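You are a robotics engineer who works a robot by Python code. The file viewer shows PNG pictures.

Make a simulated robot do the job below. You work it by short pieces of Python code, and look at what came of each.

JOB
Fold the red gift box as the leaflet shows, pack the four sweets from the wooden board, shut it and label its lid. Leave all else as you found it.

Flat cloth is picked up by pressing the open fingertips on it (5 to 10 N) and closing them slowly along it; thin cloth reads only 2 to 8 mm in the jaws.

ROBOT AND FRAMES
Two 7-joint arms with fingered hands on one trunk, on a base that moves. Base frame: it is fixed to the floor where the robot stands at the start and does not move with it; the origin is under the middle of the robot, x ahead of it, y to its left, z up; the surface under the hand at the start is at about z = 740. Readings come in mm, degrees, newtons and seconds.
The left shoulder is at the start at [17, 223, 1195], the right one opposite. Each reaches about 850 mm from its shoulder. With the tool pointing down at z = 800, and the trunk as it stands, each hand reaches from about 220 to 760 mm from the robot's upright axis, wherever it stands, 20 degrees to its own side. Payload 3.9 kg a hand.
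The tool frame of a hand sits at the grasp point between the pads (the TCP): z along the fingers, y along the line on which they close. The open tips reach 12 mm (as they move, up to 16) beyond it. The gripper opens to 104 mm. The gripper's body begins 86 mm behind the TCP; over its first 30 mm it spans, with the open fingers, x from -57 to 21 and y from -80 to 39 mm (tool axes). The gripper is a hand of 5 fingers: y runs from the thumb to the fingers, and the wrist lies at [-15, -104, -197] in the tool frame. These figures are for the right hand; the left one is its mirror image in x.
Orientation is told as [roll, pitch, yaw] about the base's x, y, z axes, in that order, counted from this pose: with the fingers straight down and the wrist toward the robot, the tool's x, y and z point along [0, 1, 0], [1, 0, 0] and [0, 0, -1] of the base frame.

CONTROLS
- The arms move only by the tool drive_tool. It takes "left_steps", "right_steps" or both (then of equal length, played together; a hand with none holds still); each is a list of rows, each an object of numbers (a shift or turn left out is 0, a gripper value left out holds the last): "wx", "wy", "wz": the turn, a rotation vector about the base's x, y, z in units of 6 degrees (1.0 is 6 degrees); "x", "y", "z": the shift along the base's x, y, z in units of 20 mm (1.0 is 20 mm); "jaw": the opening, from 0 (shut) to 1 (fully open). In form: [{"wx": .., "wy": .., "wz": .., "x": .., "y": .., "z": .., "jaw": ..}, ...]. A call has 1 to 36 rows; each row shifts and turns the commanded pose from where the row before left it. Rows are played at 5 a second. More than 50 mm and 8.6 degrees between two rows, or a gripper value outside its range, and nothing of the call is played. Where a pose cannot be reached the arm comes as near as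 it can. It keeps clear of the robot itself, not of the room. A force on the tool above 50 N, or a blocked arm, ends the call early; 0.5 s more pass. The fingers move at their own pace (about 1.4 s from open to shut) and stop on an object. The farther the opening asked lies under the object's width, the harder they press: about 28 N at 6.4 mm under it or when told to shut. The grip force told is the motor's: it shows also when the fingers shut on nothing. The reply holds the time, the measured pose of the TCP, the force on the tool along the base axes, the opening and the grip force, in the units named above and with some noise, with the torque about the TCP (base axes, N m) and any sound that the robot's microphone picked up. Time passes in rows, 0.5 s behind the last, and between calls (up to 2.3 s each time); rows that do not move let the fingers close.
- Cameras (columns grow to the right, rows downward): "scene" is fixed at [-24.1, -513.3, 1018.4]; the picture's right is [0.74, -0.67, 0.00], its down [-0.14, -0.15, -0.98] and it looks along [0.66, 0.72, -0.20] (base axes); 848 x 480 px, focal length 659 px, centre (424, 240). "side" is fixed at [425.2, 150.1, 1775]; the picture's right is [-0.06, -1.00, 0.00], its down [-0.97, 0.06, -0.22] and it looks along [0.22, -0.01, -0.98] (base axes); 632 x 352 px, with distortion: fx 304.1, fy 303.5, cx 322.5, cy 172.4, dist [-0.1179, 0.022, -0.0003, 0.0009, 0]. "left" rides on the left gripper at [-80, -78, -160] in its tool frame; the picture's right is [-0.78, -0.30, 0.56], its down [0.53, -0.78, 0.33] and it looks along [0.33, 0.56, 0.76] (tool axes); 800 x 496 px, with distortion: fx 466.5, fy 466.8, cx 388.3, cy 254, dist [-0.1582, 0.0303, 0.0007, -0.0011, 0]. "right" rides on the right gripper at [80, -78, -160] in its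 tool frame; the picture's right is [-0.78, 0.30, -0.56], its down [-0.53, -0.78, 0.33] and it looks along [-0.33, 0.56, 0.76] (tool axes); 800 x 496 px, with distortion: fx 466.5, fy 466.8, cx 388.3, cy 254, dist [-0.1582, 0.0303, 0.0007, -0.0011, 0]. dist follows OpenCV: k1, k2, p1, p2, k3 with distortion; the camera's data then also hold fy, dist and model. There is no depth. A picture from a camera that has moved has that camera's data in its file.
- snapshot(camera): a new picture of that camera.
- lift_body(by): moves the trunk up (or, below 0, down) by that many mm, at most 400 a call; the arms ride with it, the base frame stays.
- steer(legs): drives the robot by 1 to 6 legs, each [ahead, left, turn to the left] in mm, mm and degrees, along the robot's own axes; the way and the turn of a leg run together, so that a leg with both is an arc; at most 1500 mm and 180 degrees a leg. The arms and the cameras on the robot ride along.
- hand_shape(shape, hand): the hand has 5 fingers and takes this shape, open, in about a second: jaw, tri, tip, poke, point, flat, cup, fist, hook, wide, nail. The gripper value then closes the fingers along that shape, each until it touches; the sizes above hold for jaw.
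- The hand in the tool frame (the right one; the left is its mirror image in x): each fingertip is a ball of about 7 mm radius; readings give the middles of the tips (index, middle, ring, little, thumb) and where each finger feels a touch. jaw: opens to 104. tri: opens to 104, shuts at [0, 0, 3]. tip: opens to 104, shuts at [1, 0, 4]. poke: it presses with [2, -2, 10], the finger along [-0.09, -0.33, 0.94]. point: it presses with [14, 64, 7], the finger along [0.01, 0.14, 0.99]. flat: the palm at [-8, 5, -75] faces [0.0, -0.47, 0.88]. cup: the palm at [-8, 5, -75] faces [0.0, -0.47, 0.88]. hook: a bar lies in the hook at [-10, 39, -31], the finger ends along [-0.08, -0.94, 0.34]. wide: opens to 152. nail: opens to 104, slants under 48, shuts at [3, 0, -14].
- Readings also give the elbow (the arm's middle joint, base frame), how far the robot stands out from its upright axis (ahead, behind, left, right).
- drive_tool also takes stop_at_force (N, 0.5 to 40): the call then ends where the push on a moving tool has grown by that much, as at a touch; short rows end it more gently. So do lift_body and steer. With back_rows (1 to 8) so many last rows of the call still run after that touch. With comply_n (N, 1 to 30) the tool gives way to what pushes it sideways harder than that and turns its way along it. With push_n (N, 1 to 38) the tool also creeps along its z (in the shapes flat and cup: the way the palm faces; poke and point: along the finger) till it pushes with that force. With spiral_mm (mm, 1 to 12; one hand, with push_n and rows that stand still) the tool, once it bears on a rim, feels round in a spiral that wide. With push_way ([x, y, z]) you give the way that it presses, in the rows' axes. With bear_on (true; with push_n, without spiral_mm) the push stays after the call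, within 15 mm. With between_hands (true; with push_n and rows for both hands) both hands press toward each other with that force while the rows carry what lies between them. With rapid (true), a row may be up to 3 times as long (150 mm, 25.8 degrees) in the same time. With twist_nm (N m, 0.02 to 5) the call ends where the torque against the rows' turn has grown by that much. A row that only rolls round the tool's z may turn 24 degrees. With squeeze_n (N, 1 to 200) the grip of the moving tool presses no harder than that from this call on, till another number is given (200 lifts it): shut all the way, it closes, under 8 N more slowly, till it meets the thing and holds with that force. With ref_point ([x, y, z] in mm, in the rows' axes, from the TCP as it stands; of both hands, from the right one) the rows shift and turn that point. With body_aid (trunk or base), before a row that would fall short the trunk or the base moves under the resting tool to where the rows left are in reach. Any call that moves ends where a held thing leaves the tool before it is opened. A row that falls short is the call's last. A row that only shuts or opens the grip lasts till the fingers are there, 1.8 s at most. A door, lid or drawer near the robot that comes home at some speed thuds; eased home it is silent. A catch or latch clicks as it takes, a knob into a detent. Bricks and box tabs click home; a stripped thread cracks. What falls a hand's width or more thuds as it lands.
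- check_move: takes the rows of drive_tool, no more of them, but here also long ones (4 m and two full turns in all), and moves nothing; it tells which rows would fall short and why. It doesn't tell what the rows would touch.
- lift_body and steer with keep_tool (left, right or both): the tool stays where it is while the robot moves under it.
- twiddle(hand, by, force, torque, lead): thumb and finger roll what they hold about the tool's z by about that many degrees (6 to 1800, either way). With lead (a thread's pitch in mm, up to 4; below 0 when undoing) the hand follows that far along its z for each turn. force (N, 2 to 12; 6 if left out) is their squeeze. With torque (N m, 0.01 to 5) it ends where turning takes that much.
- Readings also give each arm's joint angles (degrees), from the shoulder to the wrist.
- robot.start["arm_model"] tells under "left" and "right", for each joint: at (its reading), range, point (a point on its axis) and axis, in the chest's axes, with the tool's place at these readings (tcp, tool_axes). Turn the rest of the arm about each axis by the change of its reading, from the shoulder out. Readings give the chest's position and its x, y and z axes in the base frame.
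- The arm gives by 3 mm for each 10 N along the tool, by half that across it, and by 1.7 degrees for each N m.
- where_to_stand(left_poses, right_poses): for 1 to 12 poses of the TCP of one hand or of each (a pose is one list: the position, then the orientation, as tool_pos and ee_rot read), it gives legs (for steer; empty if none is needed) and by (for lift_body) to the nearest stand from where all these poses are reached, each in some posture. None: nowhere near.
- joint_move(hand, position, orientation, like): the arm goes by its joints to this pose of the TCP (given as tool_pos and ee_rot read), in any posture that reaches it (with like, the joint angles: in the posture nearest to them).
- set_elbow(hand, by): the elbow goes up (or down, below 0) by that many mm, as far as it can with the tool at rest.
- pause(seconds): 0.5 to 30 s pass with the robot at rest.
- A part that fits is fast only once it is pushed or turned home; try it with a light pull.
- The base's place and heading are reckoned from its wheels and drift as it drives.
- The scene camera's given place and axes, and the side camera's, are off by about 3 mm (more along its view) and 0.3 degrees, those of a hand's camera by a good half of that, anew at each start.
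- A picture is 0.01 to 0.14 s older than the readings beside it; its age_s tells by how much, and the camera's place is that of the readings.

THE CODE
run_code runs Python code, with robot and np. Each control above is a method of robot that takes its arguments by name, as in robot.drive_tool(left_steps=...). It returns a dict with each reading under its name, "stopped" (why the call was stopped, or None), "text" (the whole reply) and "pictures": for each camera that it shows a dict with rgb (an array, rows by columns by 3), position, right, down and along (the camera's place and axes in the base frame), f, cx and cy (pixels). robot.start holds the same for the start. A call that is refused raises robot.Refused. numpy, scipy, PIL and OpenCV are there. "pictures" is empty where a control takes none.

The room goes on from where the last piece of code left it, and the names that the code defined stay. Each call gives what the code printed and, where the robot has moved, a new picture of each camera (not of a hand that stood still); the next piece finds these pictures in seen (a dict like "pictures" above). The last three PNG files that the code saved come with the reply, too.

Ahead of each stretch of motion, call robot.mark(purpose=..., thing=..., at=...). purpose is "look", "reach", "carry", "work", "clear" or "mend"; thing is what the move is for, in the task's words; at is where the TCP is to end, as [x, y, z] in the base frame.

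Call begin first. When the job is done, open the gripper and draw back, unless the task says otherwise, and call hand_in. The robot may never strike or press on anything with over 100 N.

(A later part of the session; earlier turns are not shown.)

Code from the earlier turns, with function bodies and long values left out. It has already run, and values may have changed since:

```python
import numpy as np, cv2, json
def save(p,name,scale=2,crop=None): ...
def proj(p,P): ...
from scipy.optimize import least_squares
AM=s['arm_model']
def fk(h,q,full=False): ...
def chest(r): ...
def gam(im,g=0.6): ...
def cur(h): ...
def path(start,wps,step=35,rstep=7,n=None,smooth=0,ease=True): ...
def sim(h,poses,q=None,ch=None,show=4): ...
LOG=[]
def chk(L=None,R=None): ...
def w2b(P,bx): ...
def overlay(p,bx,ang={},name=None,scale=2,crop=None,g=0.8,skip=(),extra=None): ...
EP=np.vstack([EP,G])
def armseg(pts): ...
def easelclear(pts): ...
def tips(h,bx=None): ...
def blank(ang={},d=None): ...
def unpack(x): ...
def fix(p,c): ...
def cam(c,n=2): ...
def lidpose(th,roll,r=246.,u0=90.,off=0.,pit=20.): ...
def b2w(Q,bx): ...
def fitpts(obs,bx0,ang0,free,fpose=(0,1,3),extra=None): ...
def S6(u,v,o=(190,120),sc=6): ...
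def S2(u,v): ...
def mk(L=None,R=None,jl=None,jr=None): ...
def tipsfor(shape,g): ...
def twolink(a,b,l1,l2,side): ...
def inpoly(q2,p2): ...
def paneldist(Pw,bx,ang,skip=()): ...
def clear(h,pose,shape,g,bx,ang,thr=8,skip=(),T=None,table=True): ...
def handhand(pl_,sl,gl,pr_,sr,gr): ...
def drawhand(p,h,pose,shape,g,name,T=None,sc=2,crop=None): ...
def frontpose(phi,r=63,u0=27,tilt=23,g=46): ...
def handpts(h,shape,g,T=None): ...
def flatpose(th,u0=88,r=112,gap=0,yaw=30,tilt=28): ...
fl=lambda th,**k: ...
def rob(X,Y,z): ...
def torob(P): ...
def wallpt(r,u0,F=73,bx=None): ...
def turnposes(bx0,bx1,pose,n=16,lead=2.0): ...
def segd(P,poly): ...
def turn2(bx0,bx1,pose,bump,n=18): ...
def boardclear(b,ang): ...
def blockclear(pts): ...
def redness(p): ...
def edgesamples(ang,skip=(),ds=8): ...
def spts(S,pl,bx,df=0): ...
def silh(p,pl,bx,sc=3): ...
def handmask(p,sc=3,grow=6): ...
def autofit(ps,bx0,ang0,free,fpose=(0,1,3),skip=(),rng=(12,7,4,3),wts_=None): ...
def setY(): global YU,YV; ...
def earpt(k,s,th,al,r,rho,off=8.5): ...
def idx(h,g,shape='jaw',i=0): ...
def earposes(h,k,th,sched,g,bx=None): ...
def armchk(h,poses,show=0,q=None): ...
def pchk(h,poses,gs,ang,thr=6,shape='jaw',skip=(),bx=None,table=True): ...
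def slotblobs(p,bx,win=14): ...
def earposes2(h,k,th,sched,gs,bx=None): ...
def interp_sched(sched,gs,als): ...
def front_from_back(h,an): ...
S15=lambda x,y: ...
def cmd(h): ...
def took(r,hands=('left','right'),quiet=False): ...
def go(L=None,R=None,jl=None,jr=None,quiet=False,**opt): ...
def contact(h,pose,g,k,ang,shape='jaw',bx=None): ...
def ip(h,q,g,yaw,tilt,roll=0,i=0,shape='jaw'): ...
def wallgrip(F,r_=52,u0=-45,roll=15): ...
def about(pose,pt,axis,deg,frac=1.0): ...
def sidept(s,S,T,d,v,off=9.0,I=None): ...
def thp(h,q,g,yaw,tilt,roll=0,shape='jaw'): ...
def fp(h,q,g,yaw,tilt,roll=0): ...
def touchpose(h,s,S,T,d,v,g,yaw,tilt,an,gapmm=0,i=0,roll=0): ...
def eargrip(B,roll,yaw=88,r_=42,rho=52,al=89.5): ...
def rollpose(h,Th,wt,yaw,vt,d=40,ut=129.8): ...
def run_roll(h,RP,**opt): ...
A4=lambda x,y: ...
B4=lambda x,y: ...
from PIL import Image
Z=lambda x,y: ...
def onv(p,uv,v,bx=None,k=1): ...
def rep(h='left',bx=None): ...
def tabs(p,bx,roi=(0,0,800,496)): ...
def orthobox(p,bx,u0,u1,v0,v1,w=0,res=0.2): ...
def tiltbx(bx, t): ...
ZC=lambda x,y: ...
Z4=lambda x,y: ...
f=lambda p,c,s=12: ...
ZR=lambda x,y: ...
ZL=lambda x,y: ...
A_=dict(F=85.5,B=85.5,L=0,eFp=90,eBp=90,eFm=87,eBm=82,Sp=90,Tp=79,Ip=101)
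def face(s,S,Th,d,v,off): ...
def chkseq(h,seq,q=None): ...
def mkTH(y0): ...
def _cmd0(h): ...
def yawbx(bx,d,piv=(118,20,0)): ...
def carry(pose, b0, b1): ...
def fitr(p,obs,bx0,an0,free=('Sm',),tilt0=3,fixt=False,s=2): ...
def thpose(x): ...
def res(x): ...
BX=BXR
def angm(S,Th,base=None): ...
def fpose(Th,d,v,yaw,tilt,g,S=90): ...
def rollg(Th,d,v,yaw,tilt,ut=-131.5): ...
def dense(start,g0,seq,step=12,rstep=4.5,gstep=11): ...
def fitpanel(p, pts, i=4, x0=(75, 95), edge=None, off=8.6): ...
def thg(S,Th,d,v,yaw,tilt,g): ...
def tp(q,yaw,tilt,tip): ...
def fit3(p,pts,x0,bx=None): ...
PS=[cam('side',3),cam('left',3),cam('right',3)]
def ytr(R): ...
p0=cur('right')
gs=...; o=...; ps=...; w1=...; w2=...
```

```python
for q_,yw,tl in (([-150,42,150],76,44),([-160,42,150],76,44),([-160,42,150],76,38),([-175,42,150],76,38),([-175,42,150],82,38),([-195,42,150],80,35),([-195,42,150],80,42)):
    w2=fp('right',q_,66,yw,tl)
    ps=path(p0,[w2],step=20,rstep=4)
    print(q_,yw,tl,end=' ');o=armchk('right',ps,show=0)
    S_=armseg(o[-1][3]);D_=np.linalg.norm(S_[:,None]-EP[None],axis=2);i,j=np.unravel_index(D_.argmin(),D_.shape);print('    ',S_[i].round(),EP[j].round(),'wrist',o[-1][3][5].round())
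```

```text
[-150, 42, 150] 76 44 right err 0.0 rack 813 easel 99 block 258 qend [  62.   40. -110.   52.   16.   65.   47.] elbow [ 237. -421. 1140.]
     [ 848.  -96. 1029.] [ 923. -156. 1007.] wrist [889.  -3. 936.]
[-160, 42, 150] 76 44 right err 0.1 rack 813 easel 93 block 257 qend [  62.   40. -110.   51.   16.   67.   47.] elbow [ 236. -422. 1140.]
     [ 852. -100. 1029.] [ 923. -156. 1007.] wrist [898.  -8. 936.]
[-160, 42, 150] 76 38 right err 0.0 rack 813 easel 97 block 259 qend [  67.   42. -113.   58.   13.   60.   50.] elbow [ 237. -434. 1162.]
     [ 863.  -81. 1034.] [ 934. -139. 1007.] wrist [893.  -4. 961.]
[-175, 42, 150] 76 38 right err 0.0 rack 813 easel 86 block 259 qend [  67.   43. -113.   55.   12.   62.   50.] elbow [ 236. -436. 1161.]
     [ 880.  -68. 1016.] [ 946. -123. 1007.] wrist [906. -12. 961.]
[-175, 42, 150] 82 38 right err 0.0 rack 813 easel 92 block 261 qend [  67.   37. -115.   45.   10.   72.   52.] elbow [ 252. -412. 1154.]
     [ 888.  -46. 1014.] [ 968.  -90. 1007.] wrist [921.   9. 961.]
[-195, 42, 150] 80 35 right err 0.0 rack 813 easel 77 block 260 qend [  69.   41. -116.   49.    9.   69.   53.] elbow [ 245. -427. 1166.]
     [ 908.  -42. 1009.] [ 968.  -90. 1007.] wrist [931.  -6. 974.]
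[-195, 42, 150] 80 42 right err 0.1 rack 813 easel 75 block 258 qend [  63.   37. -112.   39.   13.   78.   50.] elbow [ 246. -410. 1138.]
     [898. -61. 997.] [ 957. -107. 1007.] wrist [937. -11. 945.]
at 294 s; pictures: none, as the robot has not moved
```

```python
w1=fp('right',[-136,46,135],80,77,43)
w2=fp('right',[-172,42,152],66,78,42)
ps=path(p0,[w1,w2],step=16,rstep=4,smooth=1);gs=np.linspace(85,66,len(ps)+1)[1:]
print(len(ps));o=armchk('right',ps)
robot.mark(purpose='mend',thing="red gift box: right inner wall, fingers to its outer face",at=[float(x) for x in w2[0]])
r=go(R=ps,jr=list(gs/104))
rep('right')
PS=[cam('side',3),cam('left',3),cam('right',3)]
save(PS[1],'l.png',1.5); save(PS[2],'r.png',2)
```

```text
6
right err 0.1 rack 813 easel 87 block 258 qend [  64.   40. -112.   49.   14.   70.   49.] elbow [ 241. -421. 1146.]
t 295.7 stopped None
  right [745.9, 125.7, 869.8] [0.0, -42.2, 137.3] F [-0.3, -0.6, 0.8] gap 68.4 gf 0.1 q [63.0, 39.0, -110.0, 48.0, 13.0, 70.0, 50.0]
  > left_still pressing with: 27
  > left_touch: [[-11.0, 10.3, 4.8], [10.5, 5.4, 3.7], [26.0, 3.4, -0.6], -, [-3.9, -1.3, 1.7]]
  > right joints allow a turn about the tool's z of: [260.0, -40.0]
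  > stops so far: 2, the hardest at 54 N
left F [ 2.22 -0.44 26.8 ] M [ 0.13  0.1  -0.01] tcp [123.3  22.   57.9]
right F [-0.04  0.67  0.8 ] M [-0.02 -0.01 -0.03] tcp [-202.9   41.2  127.6]
 y [ 41.1  39.8  40.   38.9 -41.4] tips [[-169.2, 39.3, 152.1], [-173.6, 23.2, 151.0], [-179.9, 6.6, 154.2], [-191.4, -4.7, 162.2], [-230.7, 47.4, 97.4]]
 touch None
at 296 s; pictures: scene, right, side, l.png, r.png
```

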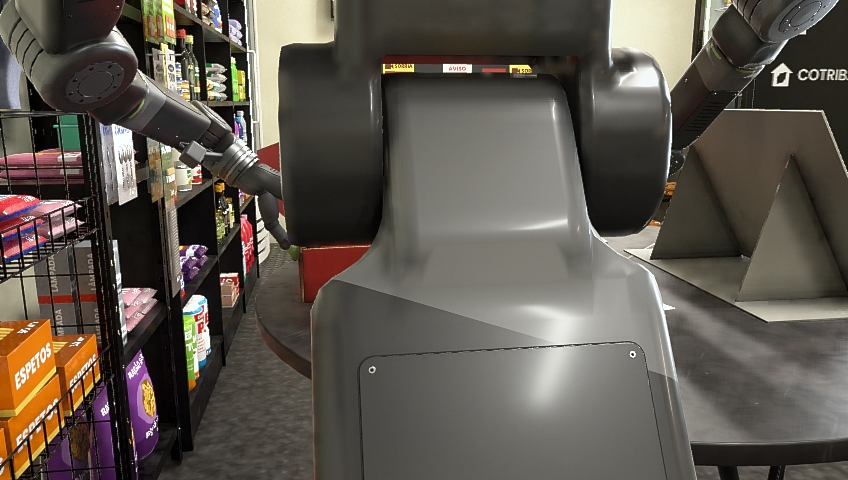

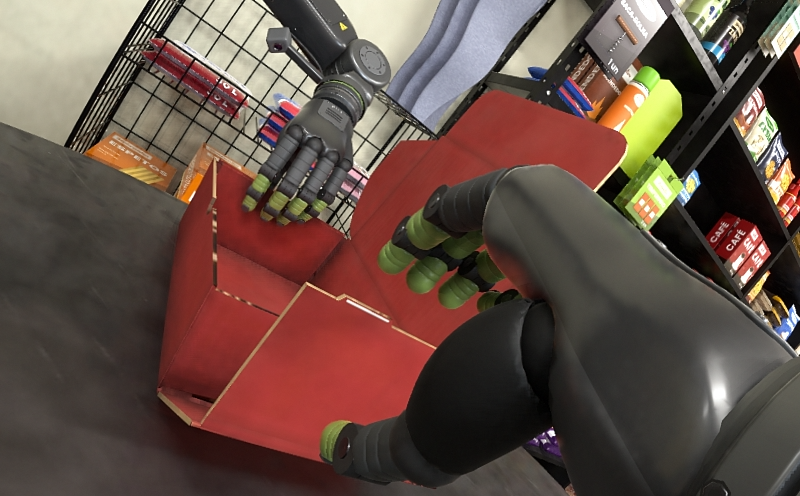

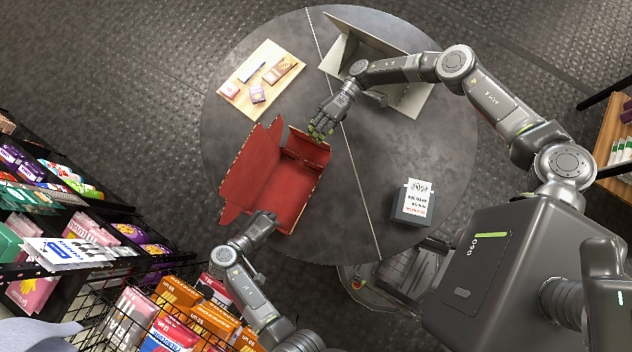

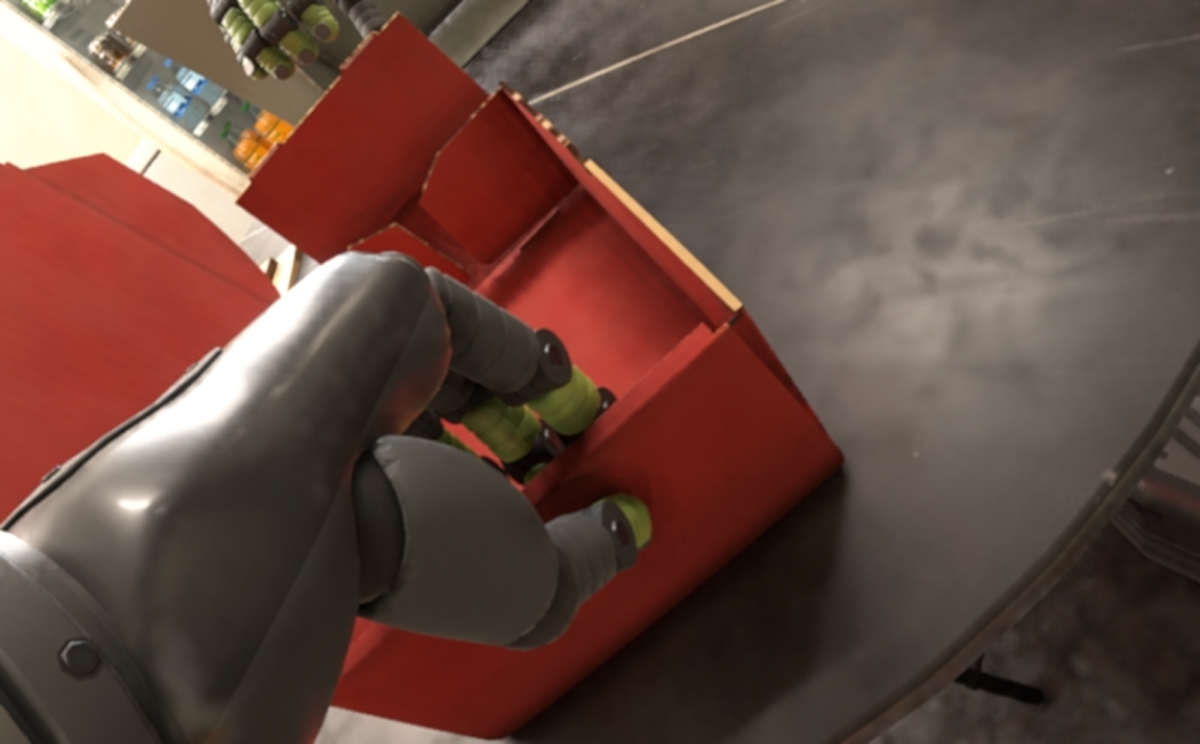

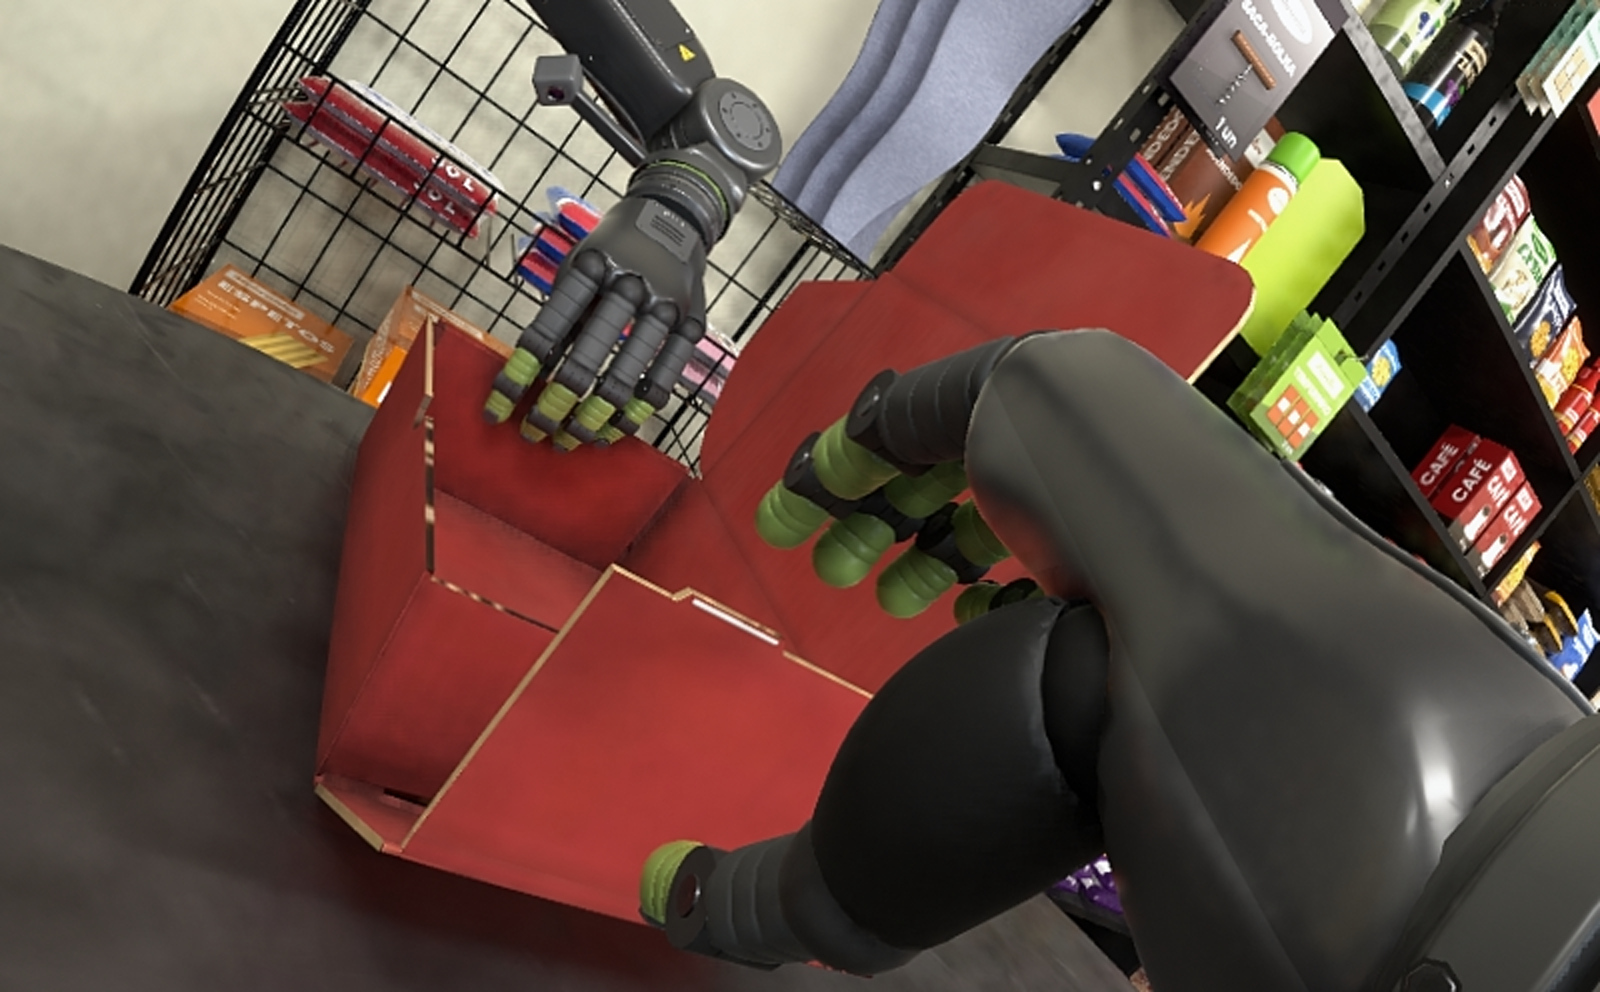

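```python
p=PS[2]
obs=[('Sm',1,(317,786)),('Sm',2,(384,849)),('Im',1,(403,848)),('Im',2,(613,568)),('F',0,(318,778)),('F',-1,(431,573)),('F',2,(433,320))]
bx_,t_,an_=fitr(p,obs,BX,dict(A_,Sm=35,Tm=40,Im=40),free=('Sm','Tm','Im','F'),tilt0=0,fixt=True)
print(an_, bx_)
pl=blank(an_)[0];print(pl['Sm'][2].round(1),pl['Im'][2].round(1))
overlay(p,bx_,an_,'r.png',2)
```

```text
[ 596.3  260.5 -120.8   -0.    35.3   23.7   37.5   85.4] res [[-2.0, -0.5], [-1.6, -0.0], [3.4, 0.5], [-0.3, 0.1], [-0.1, 0.4], [-0.1, -1.3], [1.1, 0.2]]
{'F': np.float64(85.35962742940552), 'B': 86, 'L': 1, 'eFp': 90, 'eBp': 90, 'eFm': 87, 'eBm': 82, 'Sp': 90, 'Tp': 90, 'Ip': 90, 'Sm': np.float64(35.33481814905352), 'Tm': np.float64(23.698578159353527), 'Im': np.float64(37.52475592811968)} (np.float64(596.3382769723427), np.float64(260.5443044205377), 742.2, np.float64(-120.78606727354915))
[-185.4   80.    45.7] [-180.    73.   127.4]
at 296 s; pictures: r.png
```

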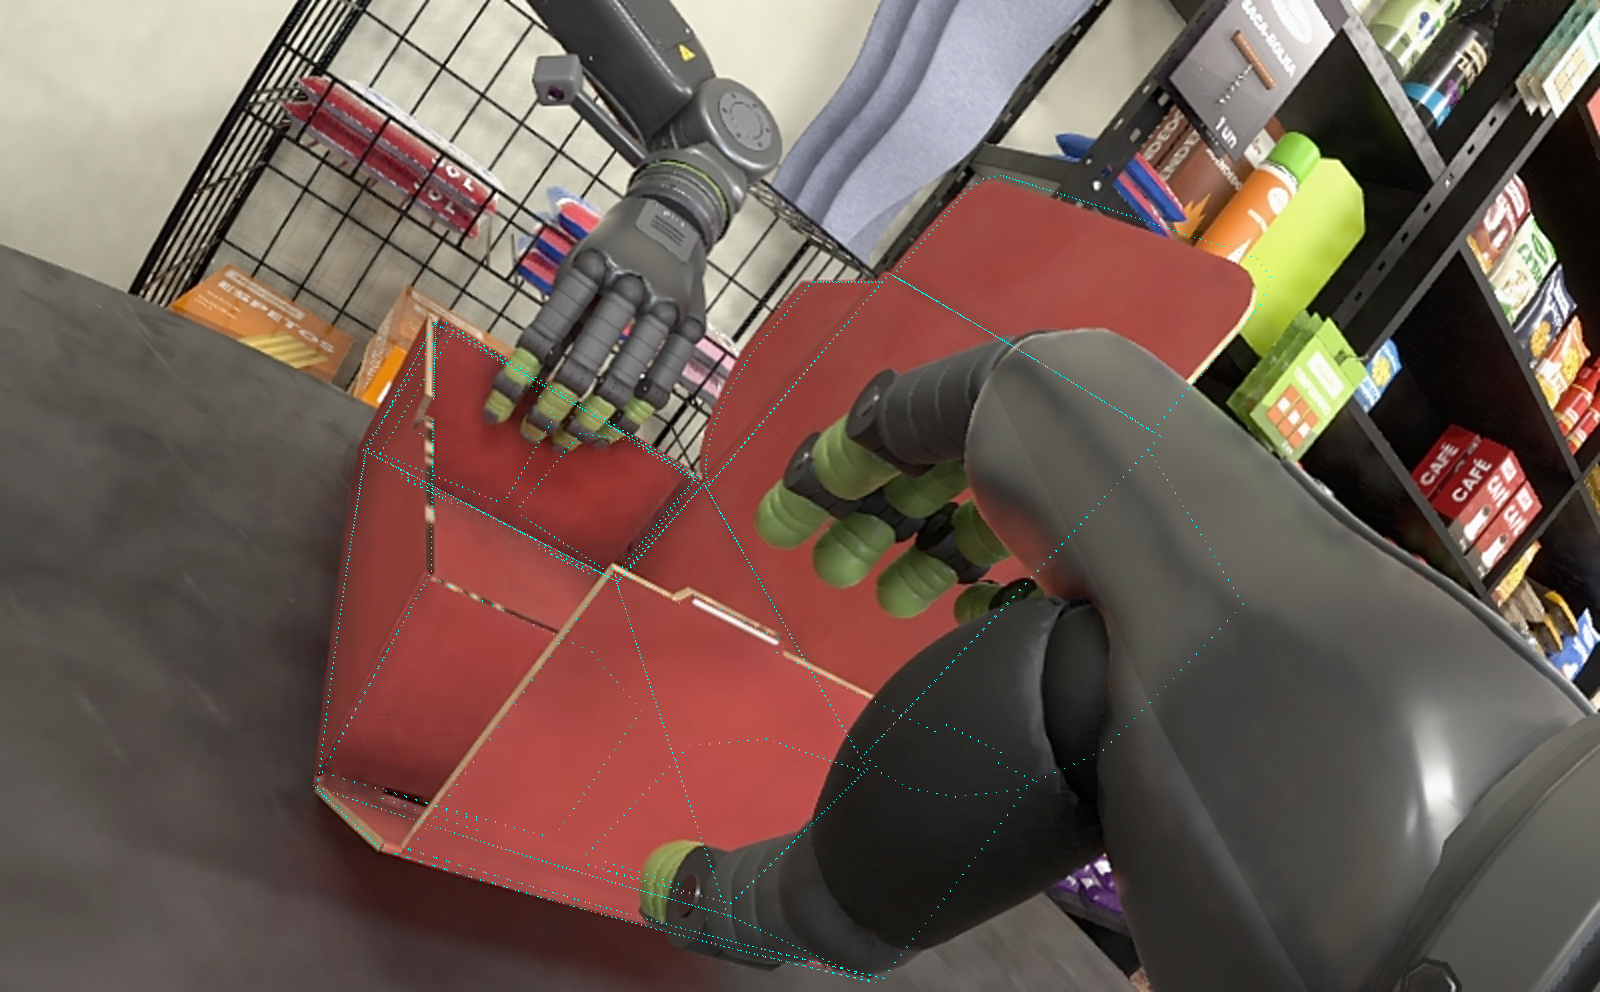

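```python
def both(fq,tq,yaw):
    # pose from index tip (u,v,w) and thumb tip (u,w) -> tilt and gap
    def f(x):
        p=fp('right',fq,x[1],yaw,x[0]);t=w2b(p[0]+p[1]@tipsfor('jaw',x[1])[4],BX);return [t[0]-tq[0],t[2]-tq[1]]
    x=least_squares(f,[40,60]).x;return fp('right',fq,x[1],yaw,x[0]),x[1],x[0]
p0=cur('right')
seq=[(fp('right',[-200,40,143],62,80,40),62,angm(35,61)),(fp('right',[-203,38,118],60,80,41),60,angm(35,61))]
seq.append((fp('right',face(-1,35,61,52,36,8.2),60,80,43),60,angm(35,61)))
seq.append((fp('right',face(-1,42,78,50,34,8.2),62,82,45),62,angm(42,78)))
for S,Th,d,s_,yw in ((50,97,50,66,84),(62,97,52,62,86),(76,97,54,58,88),(89,97,55,52,90)):
    tq=np.array([-121-s_*np.cos(np.radians(S))-8.5*np.sin(np.radians(S)),s_*np.sin(np.radians(S))-1-8.5*np.cos(np.radians(S))])
    p,g,tl=both(face(-1,S,Th,d,32,8.2),tq,yw);print(S,Th,round(g),round(tl),tq.round());seq.append((p,g,angm(S,Th)))
o=chkseq('right',seq)
print([round(easelclear(x[3])) for x in o]); print([x[0].round().tolist() for x in o])
for p,g,_ in seq: print(w2b(p[0]+tipsfor('jaw',g)[[0,4]]@p[1].T,BX).round().tolist())
def dots(p,P,name,scale=2,crop=None,col=(0,255,255),im=None):
    ox,oy=(crop[0],crop[1]) if crop else (0,0)
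    if im is None:
        im=gam(p['rgb'],0.8)
        if crop: im=im[crop[1]:crop[3],crop[0]:crop[2]]
        im=cv2.resize(im,None,fx=scale,fy=scale,interpolation=cv2.INTER_CUBIC)
    for x,y in (proj(p,np.asarray(P,float))-[ox,oy]+.5)*scale-.5:
        if -5<x<im.shape[1] and -5<y<im.shape[0]: cv2.circle(im,(int(round(x)),int(round(y))),1,col,-1)
    if name: Image.fromarray(im).save(name)
    return im
im=dots(PS[0],EP,None,4,(290,0,480,150));dots(PS[0],armseg(o[1][3]),'s.png',4,(290,0,480,150),(255,255,0),im)
sc=cam('scene',2);im=dots(sc,EP,None,3,(600,0,848,330));dots(sc,armseg(o[1][3]),'sc.png',3,(600,0,848,330),(255,255,0),im)
```

```text
50 97 52 58 [-170.   44.]
62 97 55 48 [-158.   50.]
76 97 58 36 [-143.   53.]
89 97 62 27 [-130.   51.]
[-232.   40.  121.] 62 []
[-234.   37.   96.] 60 []
[-221.   35.   80.] 60 [(0, 'f0', 'Im'), (2, 'f1', 'Im')]
[-193.   32.   81.] 62 [(-1, 'f0', 'Im'), (1, 'f1', 'Im'), (7, 'f2', 'Im')]
[-155.   28.   74.] 52 [(-1, 'f0', 'Im'), (0, 'f1', 'Im'), (1, 'th', 'Sm'), (5, 'f2', 'Im'), (6, 'th', 'Tm')]
[-136.   28.   78.] 55 [(-1, 'f0', 'Im'), (-1, 'f1', 'Im'), (0, 'th', 'Sm'), (3, 'f2', 'Im')]
[-115.   27.   77.] 58 [(-1, 'f0', 'Im'), (-1, 'f1', 'Im'), (0, 'th', 'Sm'), (3, 'f2', 'Im')]
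[-98.  26.  71.] 62 [(-2, 'f1', 'Im'), (-1, 'f0', 'Im'), (0, 'th', 'Sm'), (2, 'f2', 'Im'), (3, 'th', 'eFm')]
right err 24.8 rack 741 easel 74 block 207 qend [  57.    4. -119.    2.    5.   86.   58.] elbow [ 279. -231. 1085.]
[74, 91, 106, 130, 150, 171, 211, 249]
[[63.0, 37.0, -112.0, 38.0, 11.0, 77.0, 51.0], [57.0, 29.0, -110.0, 22.0, 13.0, 86.0, 50.0], [53.0, 22.0, -109.0, 8.0, 14.0, 92.0, 50.0], [53.0, 17.0, -109.0, 4.0, 15.0, 93.0, 51.0], [49.0, 14.0, -104.0, 4.0, 19.0, 97.0, 48.0], [53.0, 13.0, -109.0, 6.0, 15.0, 92.0, 50.0], [55.0, 8.0, -114.0, 2.0, 9.0, 89.0, 54.0], [57.0, 4.0, -119.0, 2.0, 5.0, 86.0, 58.0]]
[[-200.0, 40.0, 143.0], [-259.0, 44.0, 94.0]]
[[-203.0, 38.0, 118.0], [-260.0, 42.0, 70.0]]
[[-191.0, 36.0, 103.0], [-246.0, 40.0, 53.0]]
[[-163.0, 34.0, 106.0], [-218.0, 36.0, 52.0]]
[[-133.0, 32.0, 100.0], [-170.0, 30.0, 44.0]]
[[-110.0, 32.0, 101.0], [-158.0, 29.0, 50.0]]
[[-84.0, 32.0, 96.0], [-143.0, 28.0, 53.0]]
[[-62.0, 32.0, 85.0], [-130.0, 26.0, 51.0]]
at 296 s; pictures: s.png, sc.png
```

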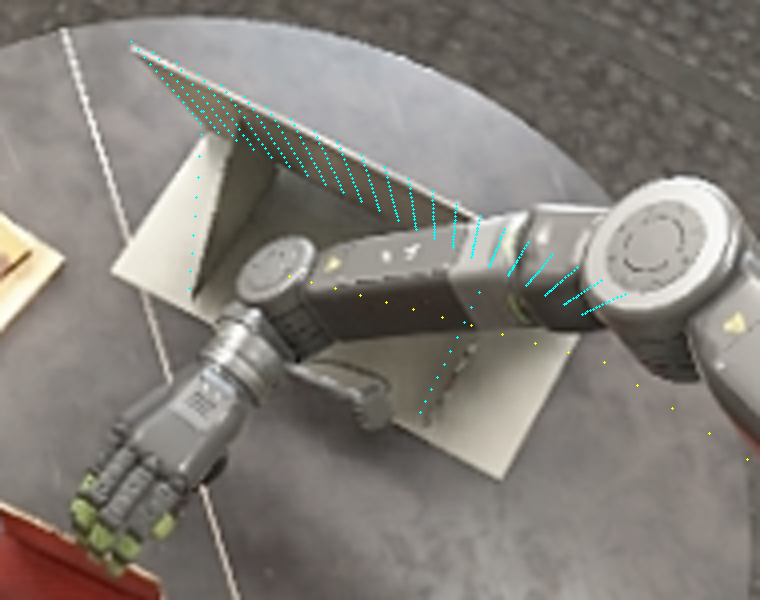

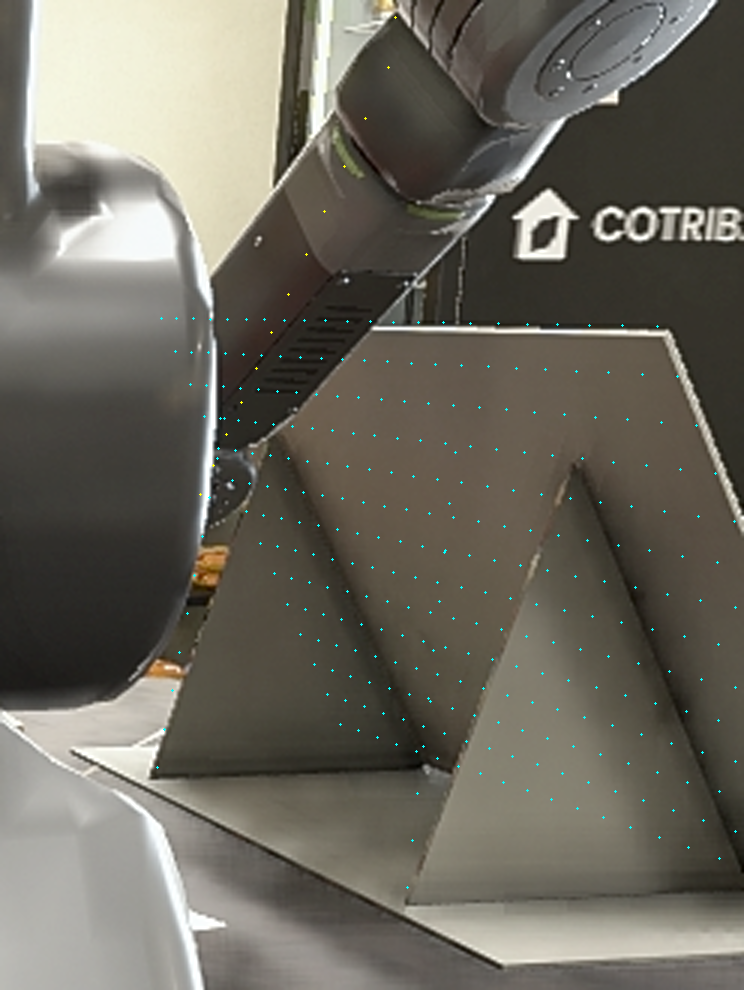

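```python
def thS(S,s_,off=8.5): return np.array([-121-s_*np.cos(np.radians(S))-off*np.sin(np.radians(S)),s_*np.sin(np.radians(S))-1-off*np.cos(np.radians(S))])
seq=[(fp('right',[-200,42,142],62,79,40),62,angm(35,61)),(fp('right',[-203,42,118],60,77,41),60,angm(35,61))]
seq.append((fp('right',face(-1,35,61,54,40,8.2),60,75,43),60,angm(35,61)))
seq.append((fp('right',face(-1,42,78,52,38,8.2),60,73,48),60,angm(42,78)))
for S,Th,d,s_,yw in ((50,95,54,68,72),(62,95,55,62,74),(76,95,56,56,76),(89,95,56,50,78)):
    tq=thS(S,s_)
    p,g,tl=both(face(-1,S,Th,d,34,8.2),tq,yw);print(S,Th,round(g),round(tl),tq.round());seq.append((p,g,angm(S,Th)))
o=chkseq('right',seq)
print([round(easelclear(x[3])) for x in o]); print([x[0].round().tolist() for x in o])
for p,g,_ in seq: print(w2b(p[0]+tipsfor('jaw',g)[[0,4]]@p[1].T,BX).round().tolist())
ps,gs=dense(p0,66,seq);print(len(ps));o=armchk('right',ps);chk(R=ps)
```

```text
50 95 56 56 [-171.   46.]
62 95 59 48 [-158.   50.]
76 95 62 38 [-143.   51.]
89 95 64 29 [-130.   49.]
[-232.   42.  120.] 62 []
[-234.   43.   96.] 60 []
[-221.   42.   82.] 60 [(0, 'f0', 'Im'), (4, 'f1', 'Im')]
[-190.   40.   82.] 60 [(-1, 'f0', 'Im'), (3, 'f1', 'Im')]
[-155.   35.   76.] 56 [(-1, 'f0', 'Im'), (1, 'th', 'Sm'), (2, 'f1', 'Im'), (5, 'th', 'Tm')]
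[-136.   36.   79.] 59 [(-1, 'f0', 'Im'), (0, 'f1', 'Im'), (0, 'th', 'Sm'), (6, 'f2', 'Im')]
[-115.   36.   77.] 62 [(-1, 'f0', 'Im'), (-1, 'f1', 'Im'), (0, 'th', 'Sm'), (4, 'f2', 'Im')]
[-98.  36.  70.] 64 [(-2, 'f1', 'Im'), (-1, 'f0', 'Im'), (0, 'th', 'Sm'), (2, 'f2', 'Im'), (3, 'th', 'eFm')]
right err 0.1 rack 780 easel 72 block 205 qend [  66.   29. -116.   56.   11.   46.   52.] elbow [ 272. -371. 1140.]
[72, 78, 80, 93, 133, 128, 147, 170]
[[63.0, 38.0, -112.0, 41.0, 12.0, 75.0, 51.0], [59.0, 35.0, -110.0, 34.0, 14.0, 77.0, 49.0], [56.0, 33.0, -108.0, 31.0, 16.0, 77.0, 47.0], [53.0, 32.0, -105.0, 34.0, 19.0, 76.0, 44.0], [47.0, 20.0, -101.0, 16.0, 23.0, 86.0, 44.0], [53.0, 29.0, -105.0, 38.0, 19.0, 69.0, 43.0], [60.0, 31.0, -111.0, 50.0, 15.0, 55.0, 47.0], [66.0, 29.0, -116.0, 56.0, 11.0, 46.0, 52.0]]
[[-200.0, 42.0, 142.0], [-259.0, 47.0, 93.0]]
[[-203.0, 42.0, 118.0], [-260.0, 49.0, 70.0]]
[[-191.0, 40.0, 105.0], [-246.0, 48.0, 54.0]]
[[-162.0, 38.0, 107.0], [-212.0, 47.0, 53.0]]
[[-131.0, 34.0, 104.0], [-171.0, 41.0, 46.0]]
[[-108.0, 34.0, 104.0], [-158.0, 42.0, 50.0]]
[[-82.0, 34.0, 98.0], [-143.0, 43.0, 51.0]]
[[-61.0, 34.0, 87.0], [-130.0, 43.0, 49.0]]
22
right err 0.1 rack 780 easel 72 block 205 qend [  66.   29. -116.   56.   11.   46.   52.] elbow [ 272. -371. 1140.]
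check: every row is in reach
right fingertips at the last pose, as now bent (base frame): [[626.0, 204.0, 829.0], [638.0, 216.0, 828.0], [650.0, 228.0, 831.0], [665.0, 234.0, 841.0], [684.0, 160.0, 790.0]]
at 296 s; pictures: scene, side
```

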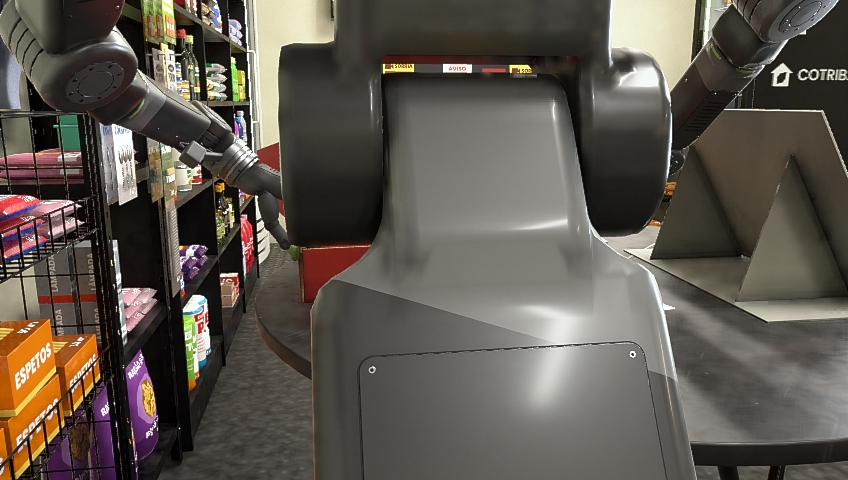

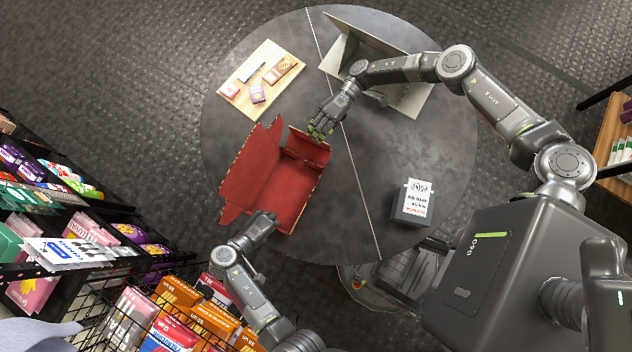

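```python
def onS(S,Th,d,v,yaw,g):
    fq=face(-1,S,Th,d,v,8.2);n=np.array([-np.sin(np.radians(S)),-np.cos(np.radians(S))])
    def f(x):
        p=fp('right',fq,g,yaw,x[0]);t=w2b(p[0]+p[1]@tipsfor('jaw',g)[4],BX);return (np.array([t[0]+121,t[2]+1])@n)-8.5
    tl=least_squares(f,[45.]).x[0];return fp('right',fq,g,yaw,tl),tl
G=60
seq=[(fp('right',[-200,42,143],G,79,40),G,angm(35,61)),(fp('right',[-203,42,118],G,77,41),G,angm(35,61))]
seq.append((fp('right',face(-1,35,61,53,40,8.2),G,75,43),G,angm(35,61)))
seq.append((fp('right',face(-1,42,78,52,38,8.2),G,73,48),G,angm(42,78)))
for S,Th,d,yw in ((50,95,54,72),(62,95,55,74),(76,95,56,76),(88,95,56,78)):
    p,tl=onS(S,Th,d,34,yw,G);print(S,round(tl),w2b(p[0]+tipsfor('jaw',G)[[0,4]]@p[1].T,BX).round().tolist());seq.append((p,G,angm(S,Th)))
ps,gs=dense(cur('right'),G,seq[:6],step=14)
robot.mark(purpose='work',thing="red gift box: right side wall up, inner wall over",at=[float(x) for x in ps[-1][0]])
r=go(R=ps,jr=G/104)
rep('right')
PS=[cam('side',3),cam('left',3),cam('right',3)]
save(PS[1],'l.png',1.5); save(PS[2],'r.png',2)
```

```text
50 66 [[-131.0, 34.0, 104.0], [-163.0, 38.0, 36.0]]
62 51 [[-108.0, 34.0, 104.0], [-156.0, 41.0, 46.0]]
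76 34 [[-82.0, 34.0, 98.0], [-144.0, 43.0, 56.0]]
88 23 [[-63.0, 34.0, 88.0], [-132.0, 43.0, 60.0]]
t 298.8 stopped None
  right [718.6, 142.5, 820.1] [0.2, -56.1, 132.8] F [0.2, -0.8, 0.9] gap 59.7 gf 0.1 q [47.0, 17.0, -96.0, 6.0, 18.0, 94.0, 47.0]
  > left_still pressing with: 27
  > left_touch: [[-10.8, 10.5, 4.8], [9.5, 6.8, 3.8], [26.2, 3.5, -0.6], -, [-4.1, -1.0, 1.6]]
  > right_touch: [[9.9, 39.9, 11.8], -, -, -, -]
  > right hand out of reach, approached as far as the arm can: row 13 (row 13: the arm is stretched; short by 9.0 mm and 4.0 degrees)
  > right joints allow a turn about the tool's z of: [0.0, 0.0]
  > stops so far: 2, the hardest at 54 N
left F [ 1.99  0.35 26.1 ] M [0.1  0.05 0.01] tcp [123.4  21.9  57.7]
right F [-0.58  0.59  0.9 ] M [ 0.02 -0.03  0.03] tcp [-170.8   40.4   77.9]
 y [ 36.8  37.4  38.5  35.7 -37.8] tips [[-147.1, 38.4, 106.6], [-150.8, 22.7, 106.6], [-157.3, 6.5, 109.0], [-172.5, -2.8, 113.5], [-189.2, 46.0, 45.2]]
 touch [[9.9, 39.9, 11.8], None, None, None, None]
at 299 s; pictures: scene, right, side, l.png, r.png
```

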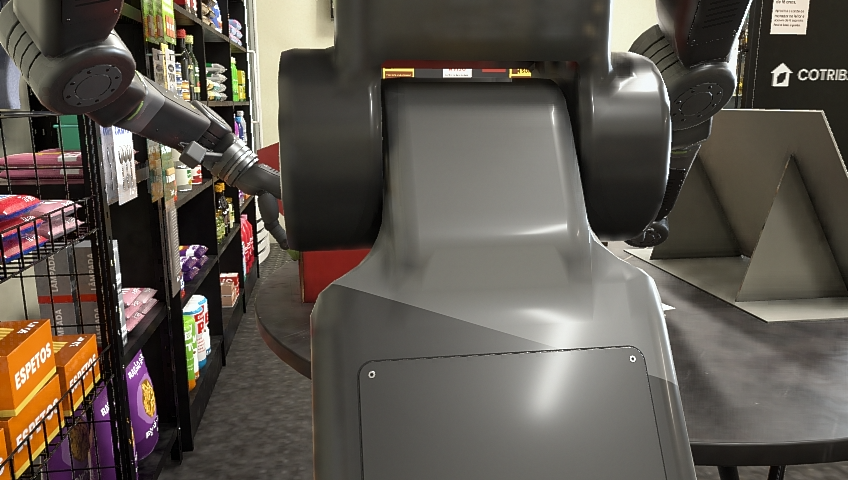

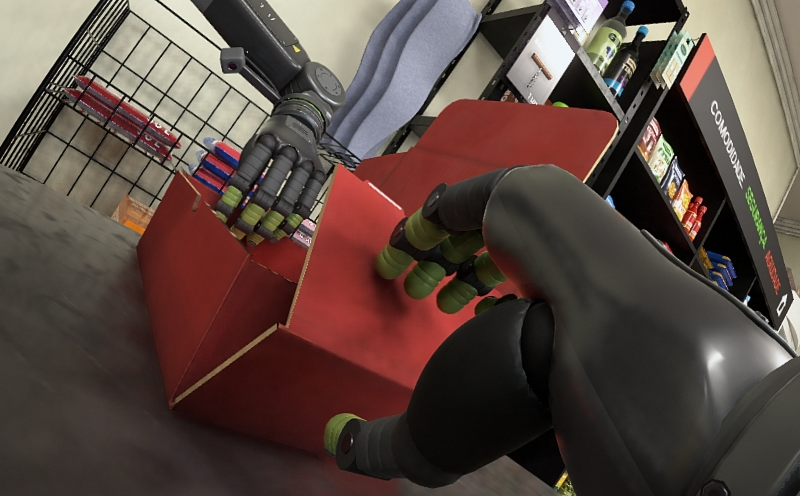

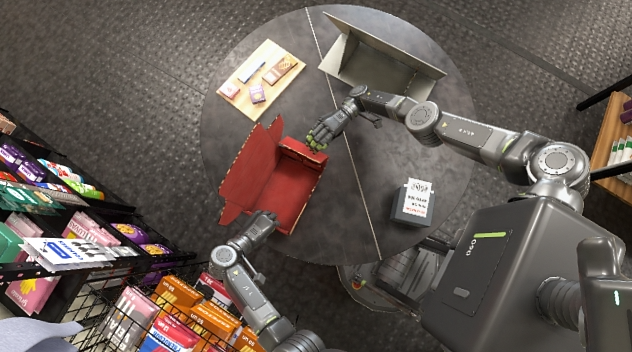

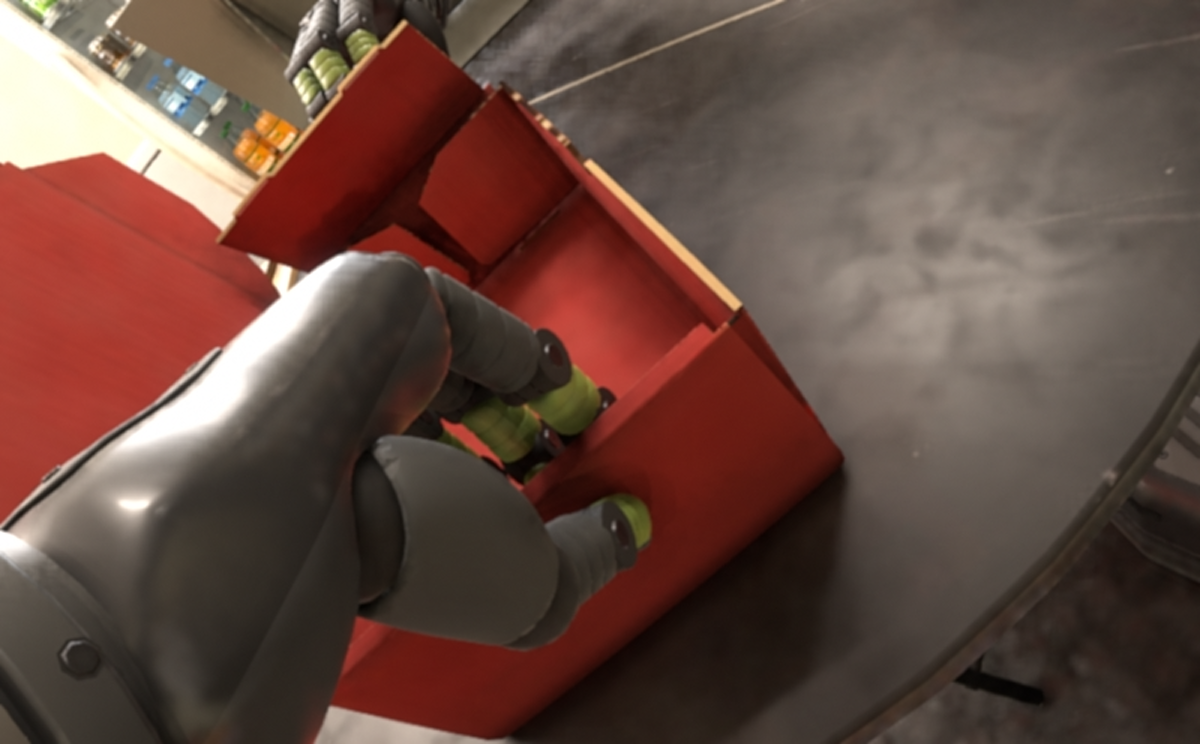

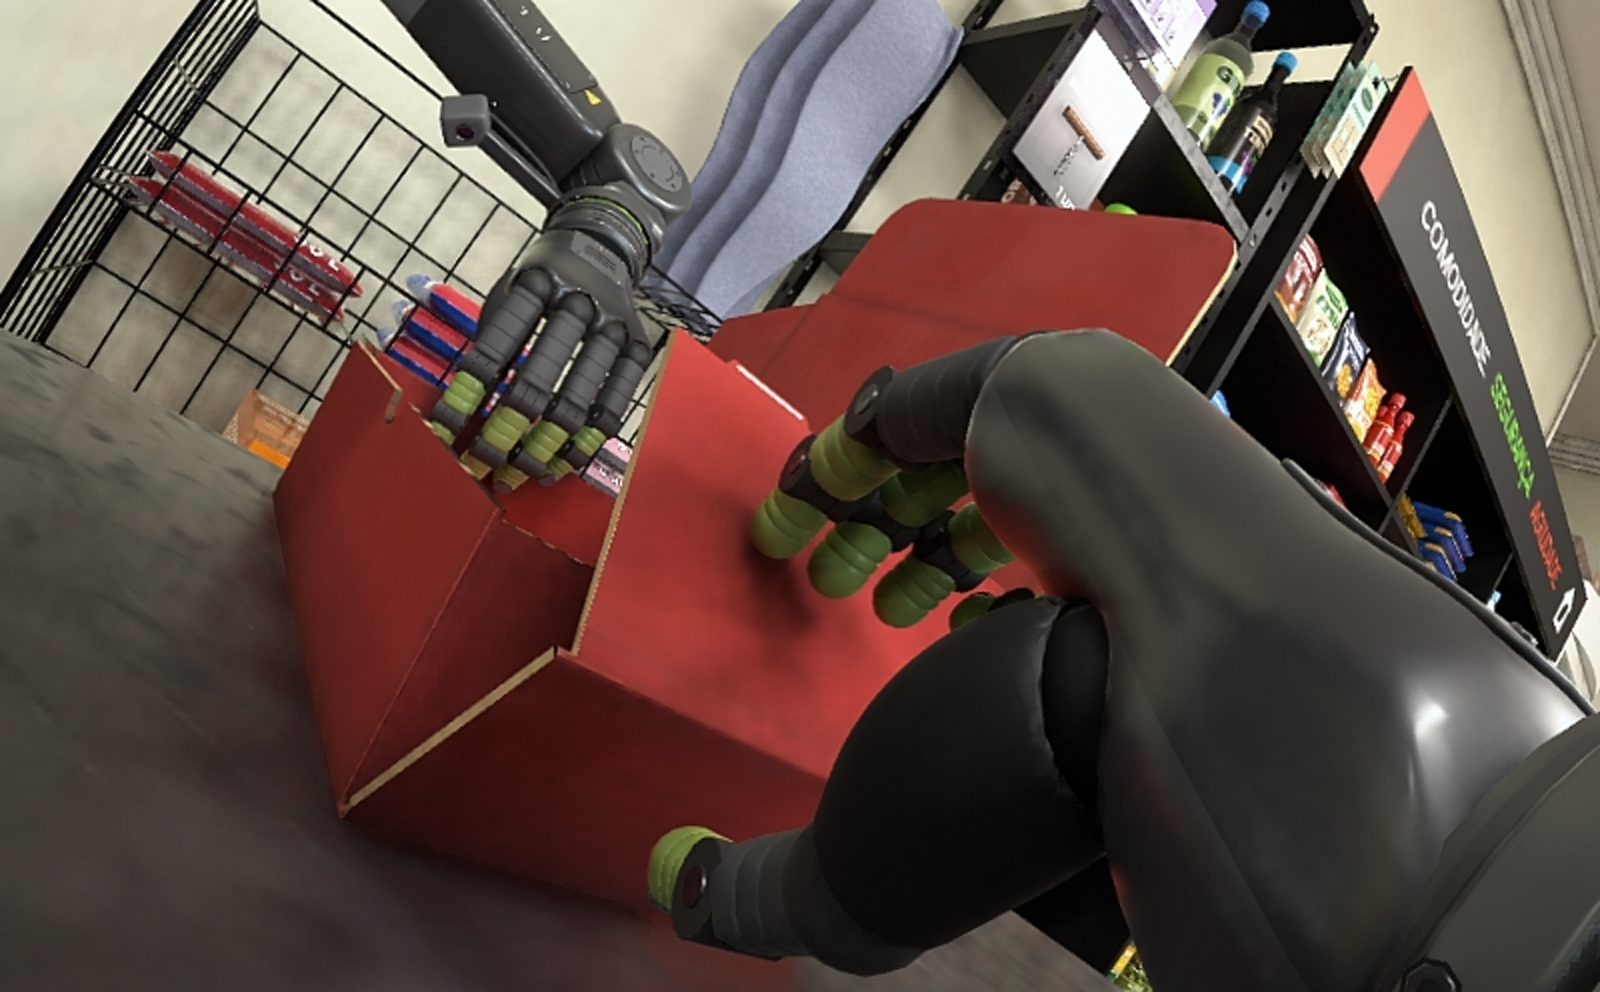

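```python
p=PS[2]
obs=[('Sm',1,(346,806)),('Sm',2,(556,651)),('Im',1,(573,652)),('Im',2,(672,331)),('F',0,(343,812)),('F',-1,(499,510)),('F',2,(358,344)),('F',1,(274,495))]
bx_,t_,an_=fitr(p,obs,BX,dict(A_,Sm=55,Tm=35,Im=40),free=('Sm','Tm','Im','F'),tilt0=0,fixt=True)
print(w2b([bx_[0],bx_[1],742.2],BX).round(1))
pl=blank(an_)[0];print(pl['Sm'][2].round(1),pl['Im'][1].round(1),pl['Im'][2].round(1), tips('right',bx_)[0])
```

```text
[ 593.1  261.1 -120.    -0.    56.5  110.9  -43.6   85. ] res [[-3.0, 3.0], [2.2, 2.7], [-1.3, -4.4], [1.1, 2.5], [-0.0, -3.1], [1.1, -1.4], [-0.0, -1.5], [0.4, 1.4]]
[-2.7  0.9  0. ]
[-164.7   80.    65.8] [-158.3   76.    67.3] [-115.8   73.   131. ] [-144.2   38.   106.6]
at 299 s; pictures: none, as the robot has not moved
```

```python
seq=[]
for S,Th,d,v,yw,tl in ((66,83,42,36,74,50),(78,91,47,32,77,40),(89,100,55,27,80,24)):
    seq.append((fp('right',face(-1,S,Th,d,v,8.2),60,yw,tl),60,angm(S,Th)))
for Th,d,v,yw,tl in ((118,60,23,84,11),(136,62,21,87,4),(150,63,20,89,1)):
    g=rollg(Th,d,v,yw,tl,-131.5);seq.append((fpose(Th,d,v,yw,tl,g),g,angm(90,Th)))
o=chkseq('right',seq)
for p,g,_ in seq: print(round(g),w2b(p[0]+tipsfor('jaw',g)[[0,4]]@p[1].T,BX).round().tolist())
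ps,gs=dense(cur('right'),60,seq,step=12);print(len(ps),np.round(gs));o=armchk('right',ps,show=4);chk(R=ps)
print(handhand(cur('left'),'jaw',4,ps[-1],'jaw',gs[-1]))
```

```text
[-147.   38.   80.] 60 [(-1, 'f0', 'Im'), (1, 'f1', 'Im')]
[-121.   33.   77.] 60 [(-1, 'f0', 'Im'), (-1, 'f1', 'Im'), (4, 'f2', 'Im'), (6, 'th', 'Sm')]
[-98.  27.  70.] 60 [(-2, 'f1', 'Im'), (-1, 'f0', 'Im'), (0, 'th', 'Sm'), (1, 'f2', 'Im'), (3, 'th', 'eFm')]
[-96.  21.  57.] 59 [(-2, 'f1', 'Im'), (-1, 'f0', 'Im'), (1, 'f2', 'Im'), (2, 'th', 'Sm'), (4, 'th', 'eFm')]
[-99.  17.  43.] 51 [(-2, 'f1', 'Im'), (-1, 'f0', 'Im'), (1, 'f2', 'Im'), (2, 'th', 'Sm'), (4, 'th', 'eFm')]
[-104.   14.   32.] 41 [(-1, 'f0', 'Im'), (-1, 'f1', 'Im'), (1, 'f2', 'Im'), (2, 'th', 'Sm'), (4, 'th', 'eFm')]
right err 51.2 rack 682 easel 167 block 195 qend [  60.   -3. -127.    2.  -13.   73.   72.] elbow [ 284. -191. 1093.]
60 [[-119.0, 36.0, 106.0], [-168.0, 44.0, 49.0]]
60 [[-89.0, 32.0, 99.0], [-147.0, 39.0, 51.0]]
60 [[-62.0, 27.0, 82.0], [-130.0, 33.0, 52.0]]
59 [[-59.0, 23.0, 60.0], [-132.0, 25.0, 47.0]]
51 [[-66.0, 21.0, 42.0], [-131.0, 18.0, 38.0]]
41 [[-76.0, 20.0, 29.0], [-131.0, 15.0, 29.0]]
17 [60. 60. 60. 60. 60. 60. 60. 60. 60. 60. 60. 60. 59. 59. 55. 51. 41.]
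right 0 [ 47.  14. -97.   2.  17.  95.  48.] err 5 2 elbow [ 688. -131. 1045.]
right 4 [  51.    9. -103.    2.   12.   91.   53.] err 27 9 elbow [ 672. -102. 1055.]
right 8 [  55.    3. -111.    2.    4.   86.   60.] err 47 15 elbow [ 653.  -72. 1071.]
right 12 [  58.   -1. -119.    2.   -4.   81.   67.] err 51 16 elbow [ 639.  -52. 1085.]
right 16 [  60.   -3. -127.    2.  -13.   73.   72.] err 35 10 elbow [ 631.  -43. 1093.]
right err 51.7 rack 682 easel 142 block 195 qend [  60.   -3. -127.    2.  -13.   73.   72.] elbow [ 284. -191. 1093.]
check: every row is in reach
right fingertips at the last pose, as now bent (base frame): [[641.0, 213.0, 771.0], [649.0, 228.0, 771.0], [657.0, 243.0, 774.0], [666.0, 253.0, 787.0], [708.0, 179.0, 771.0]]
(118, 'f3', 'f3')
at 299 s; pictures: scene, side
```

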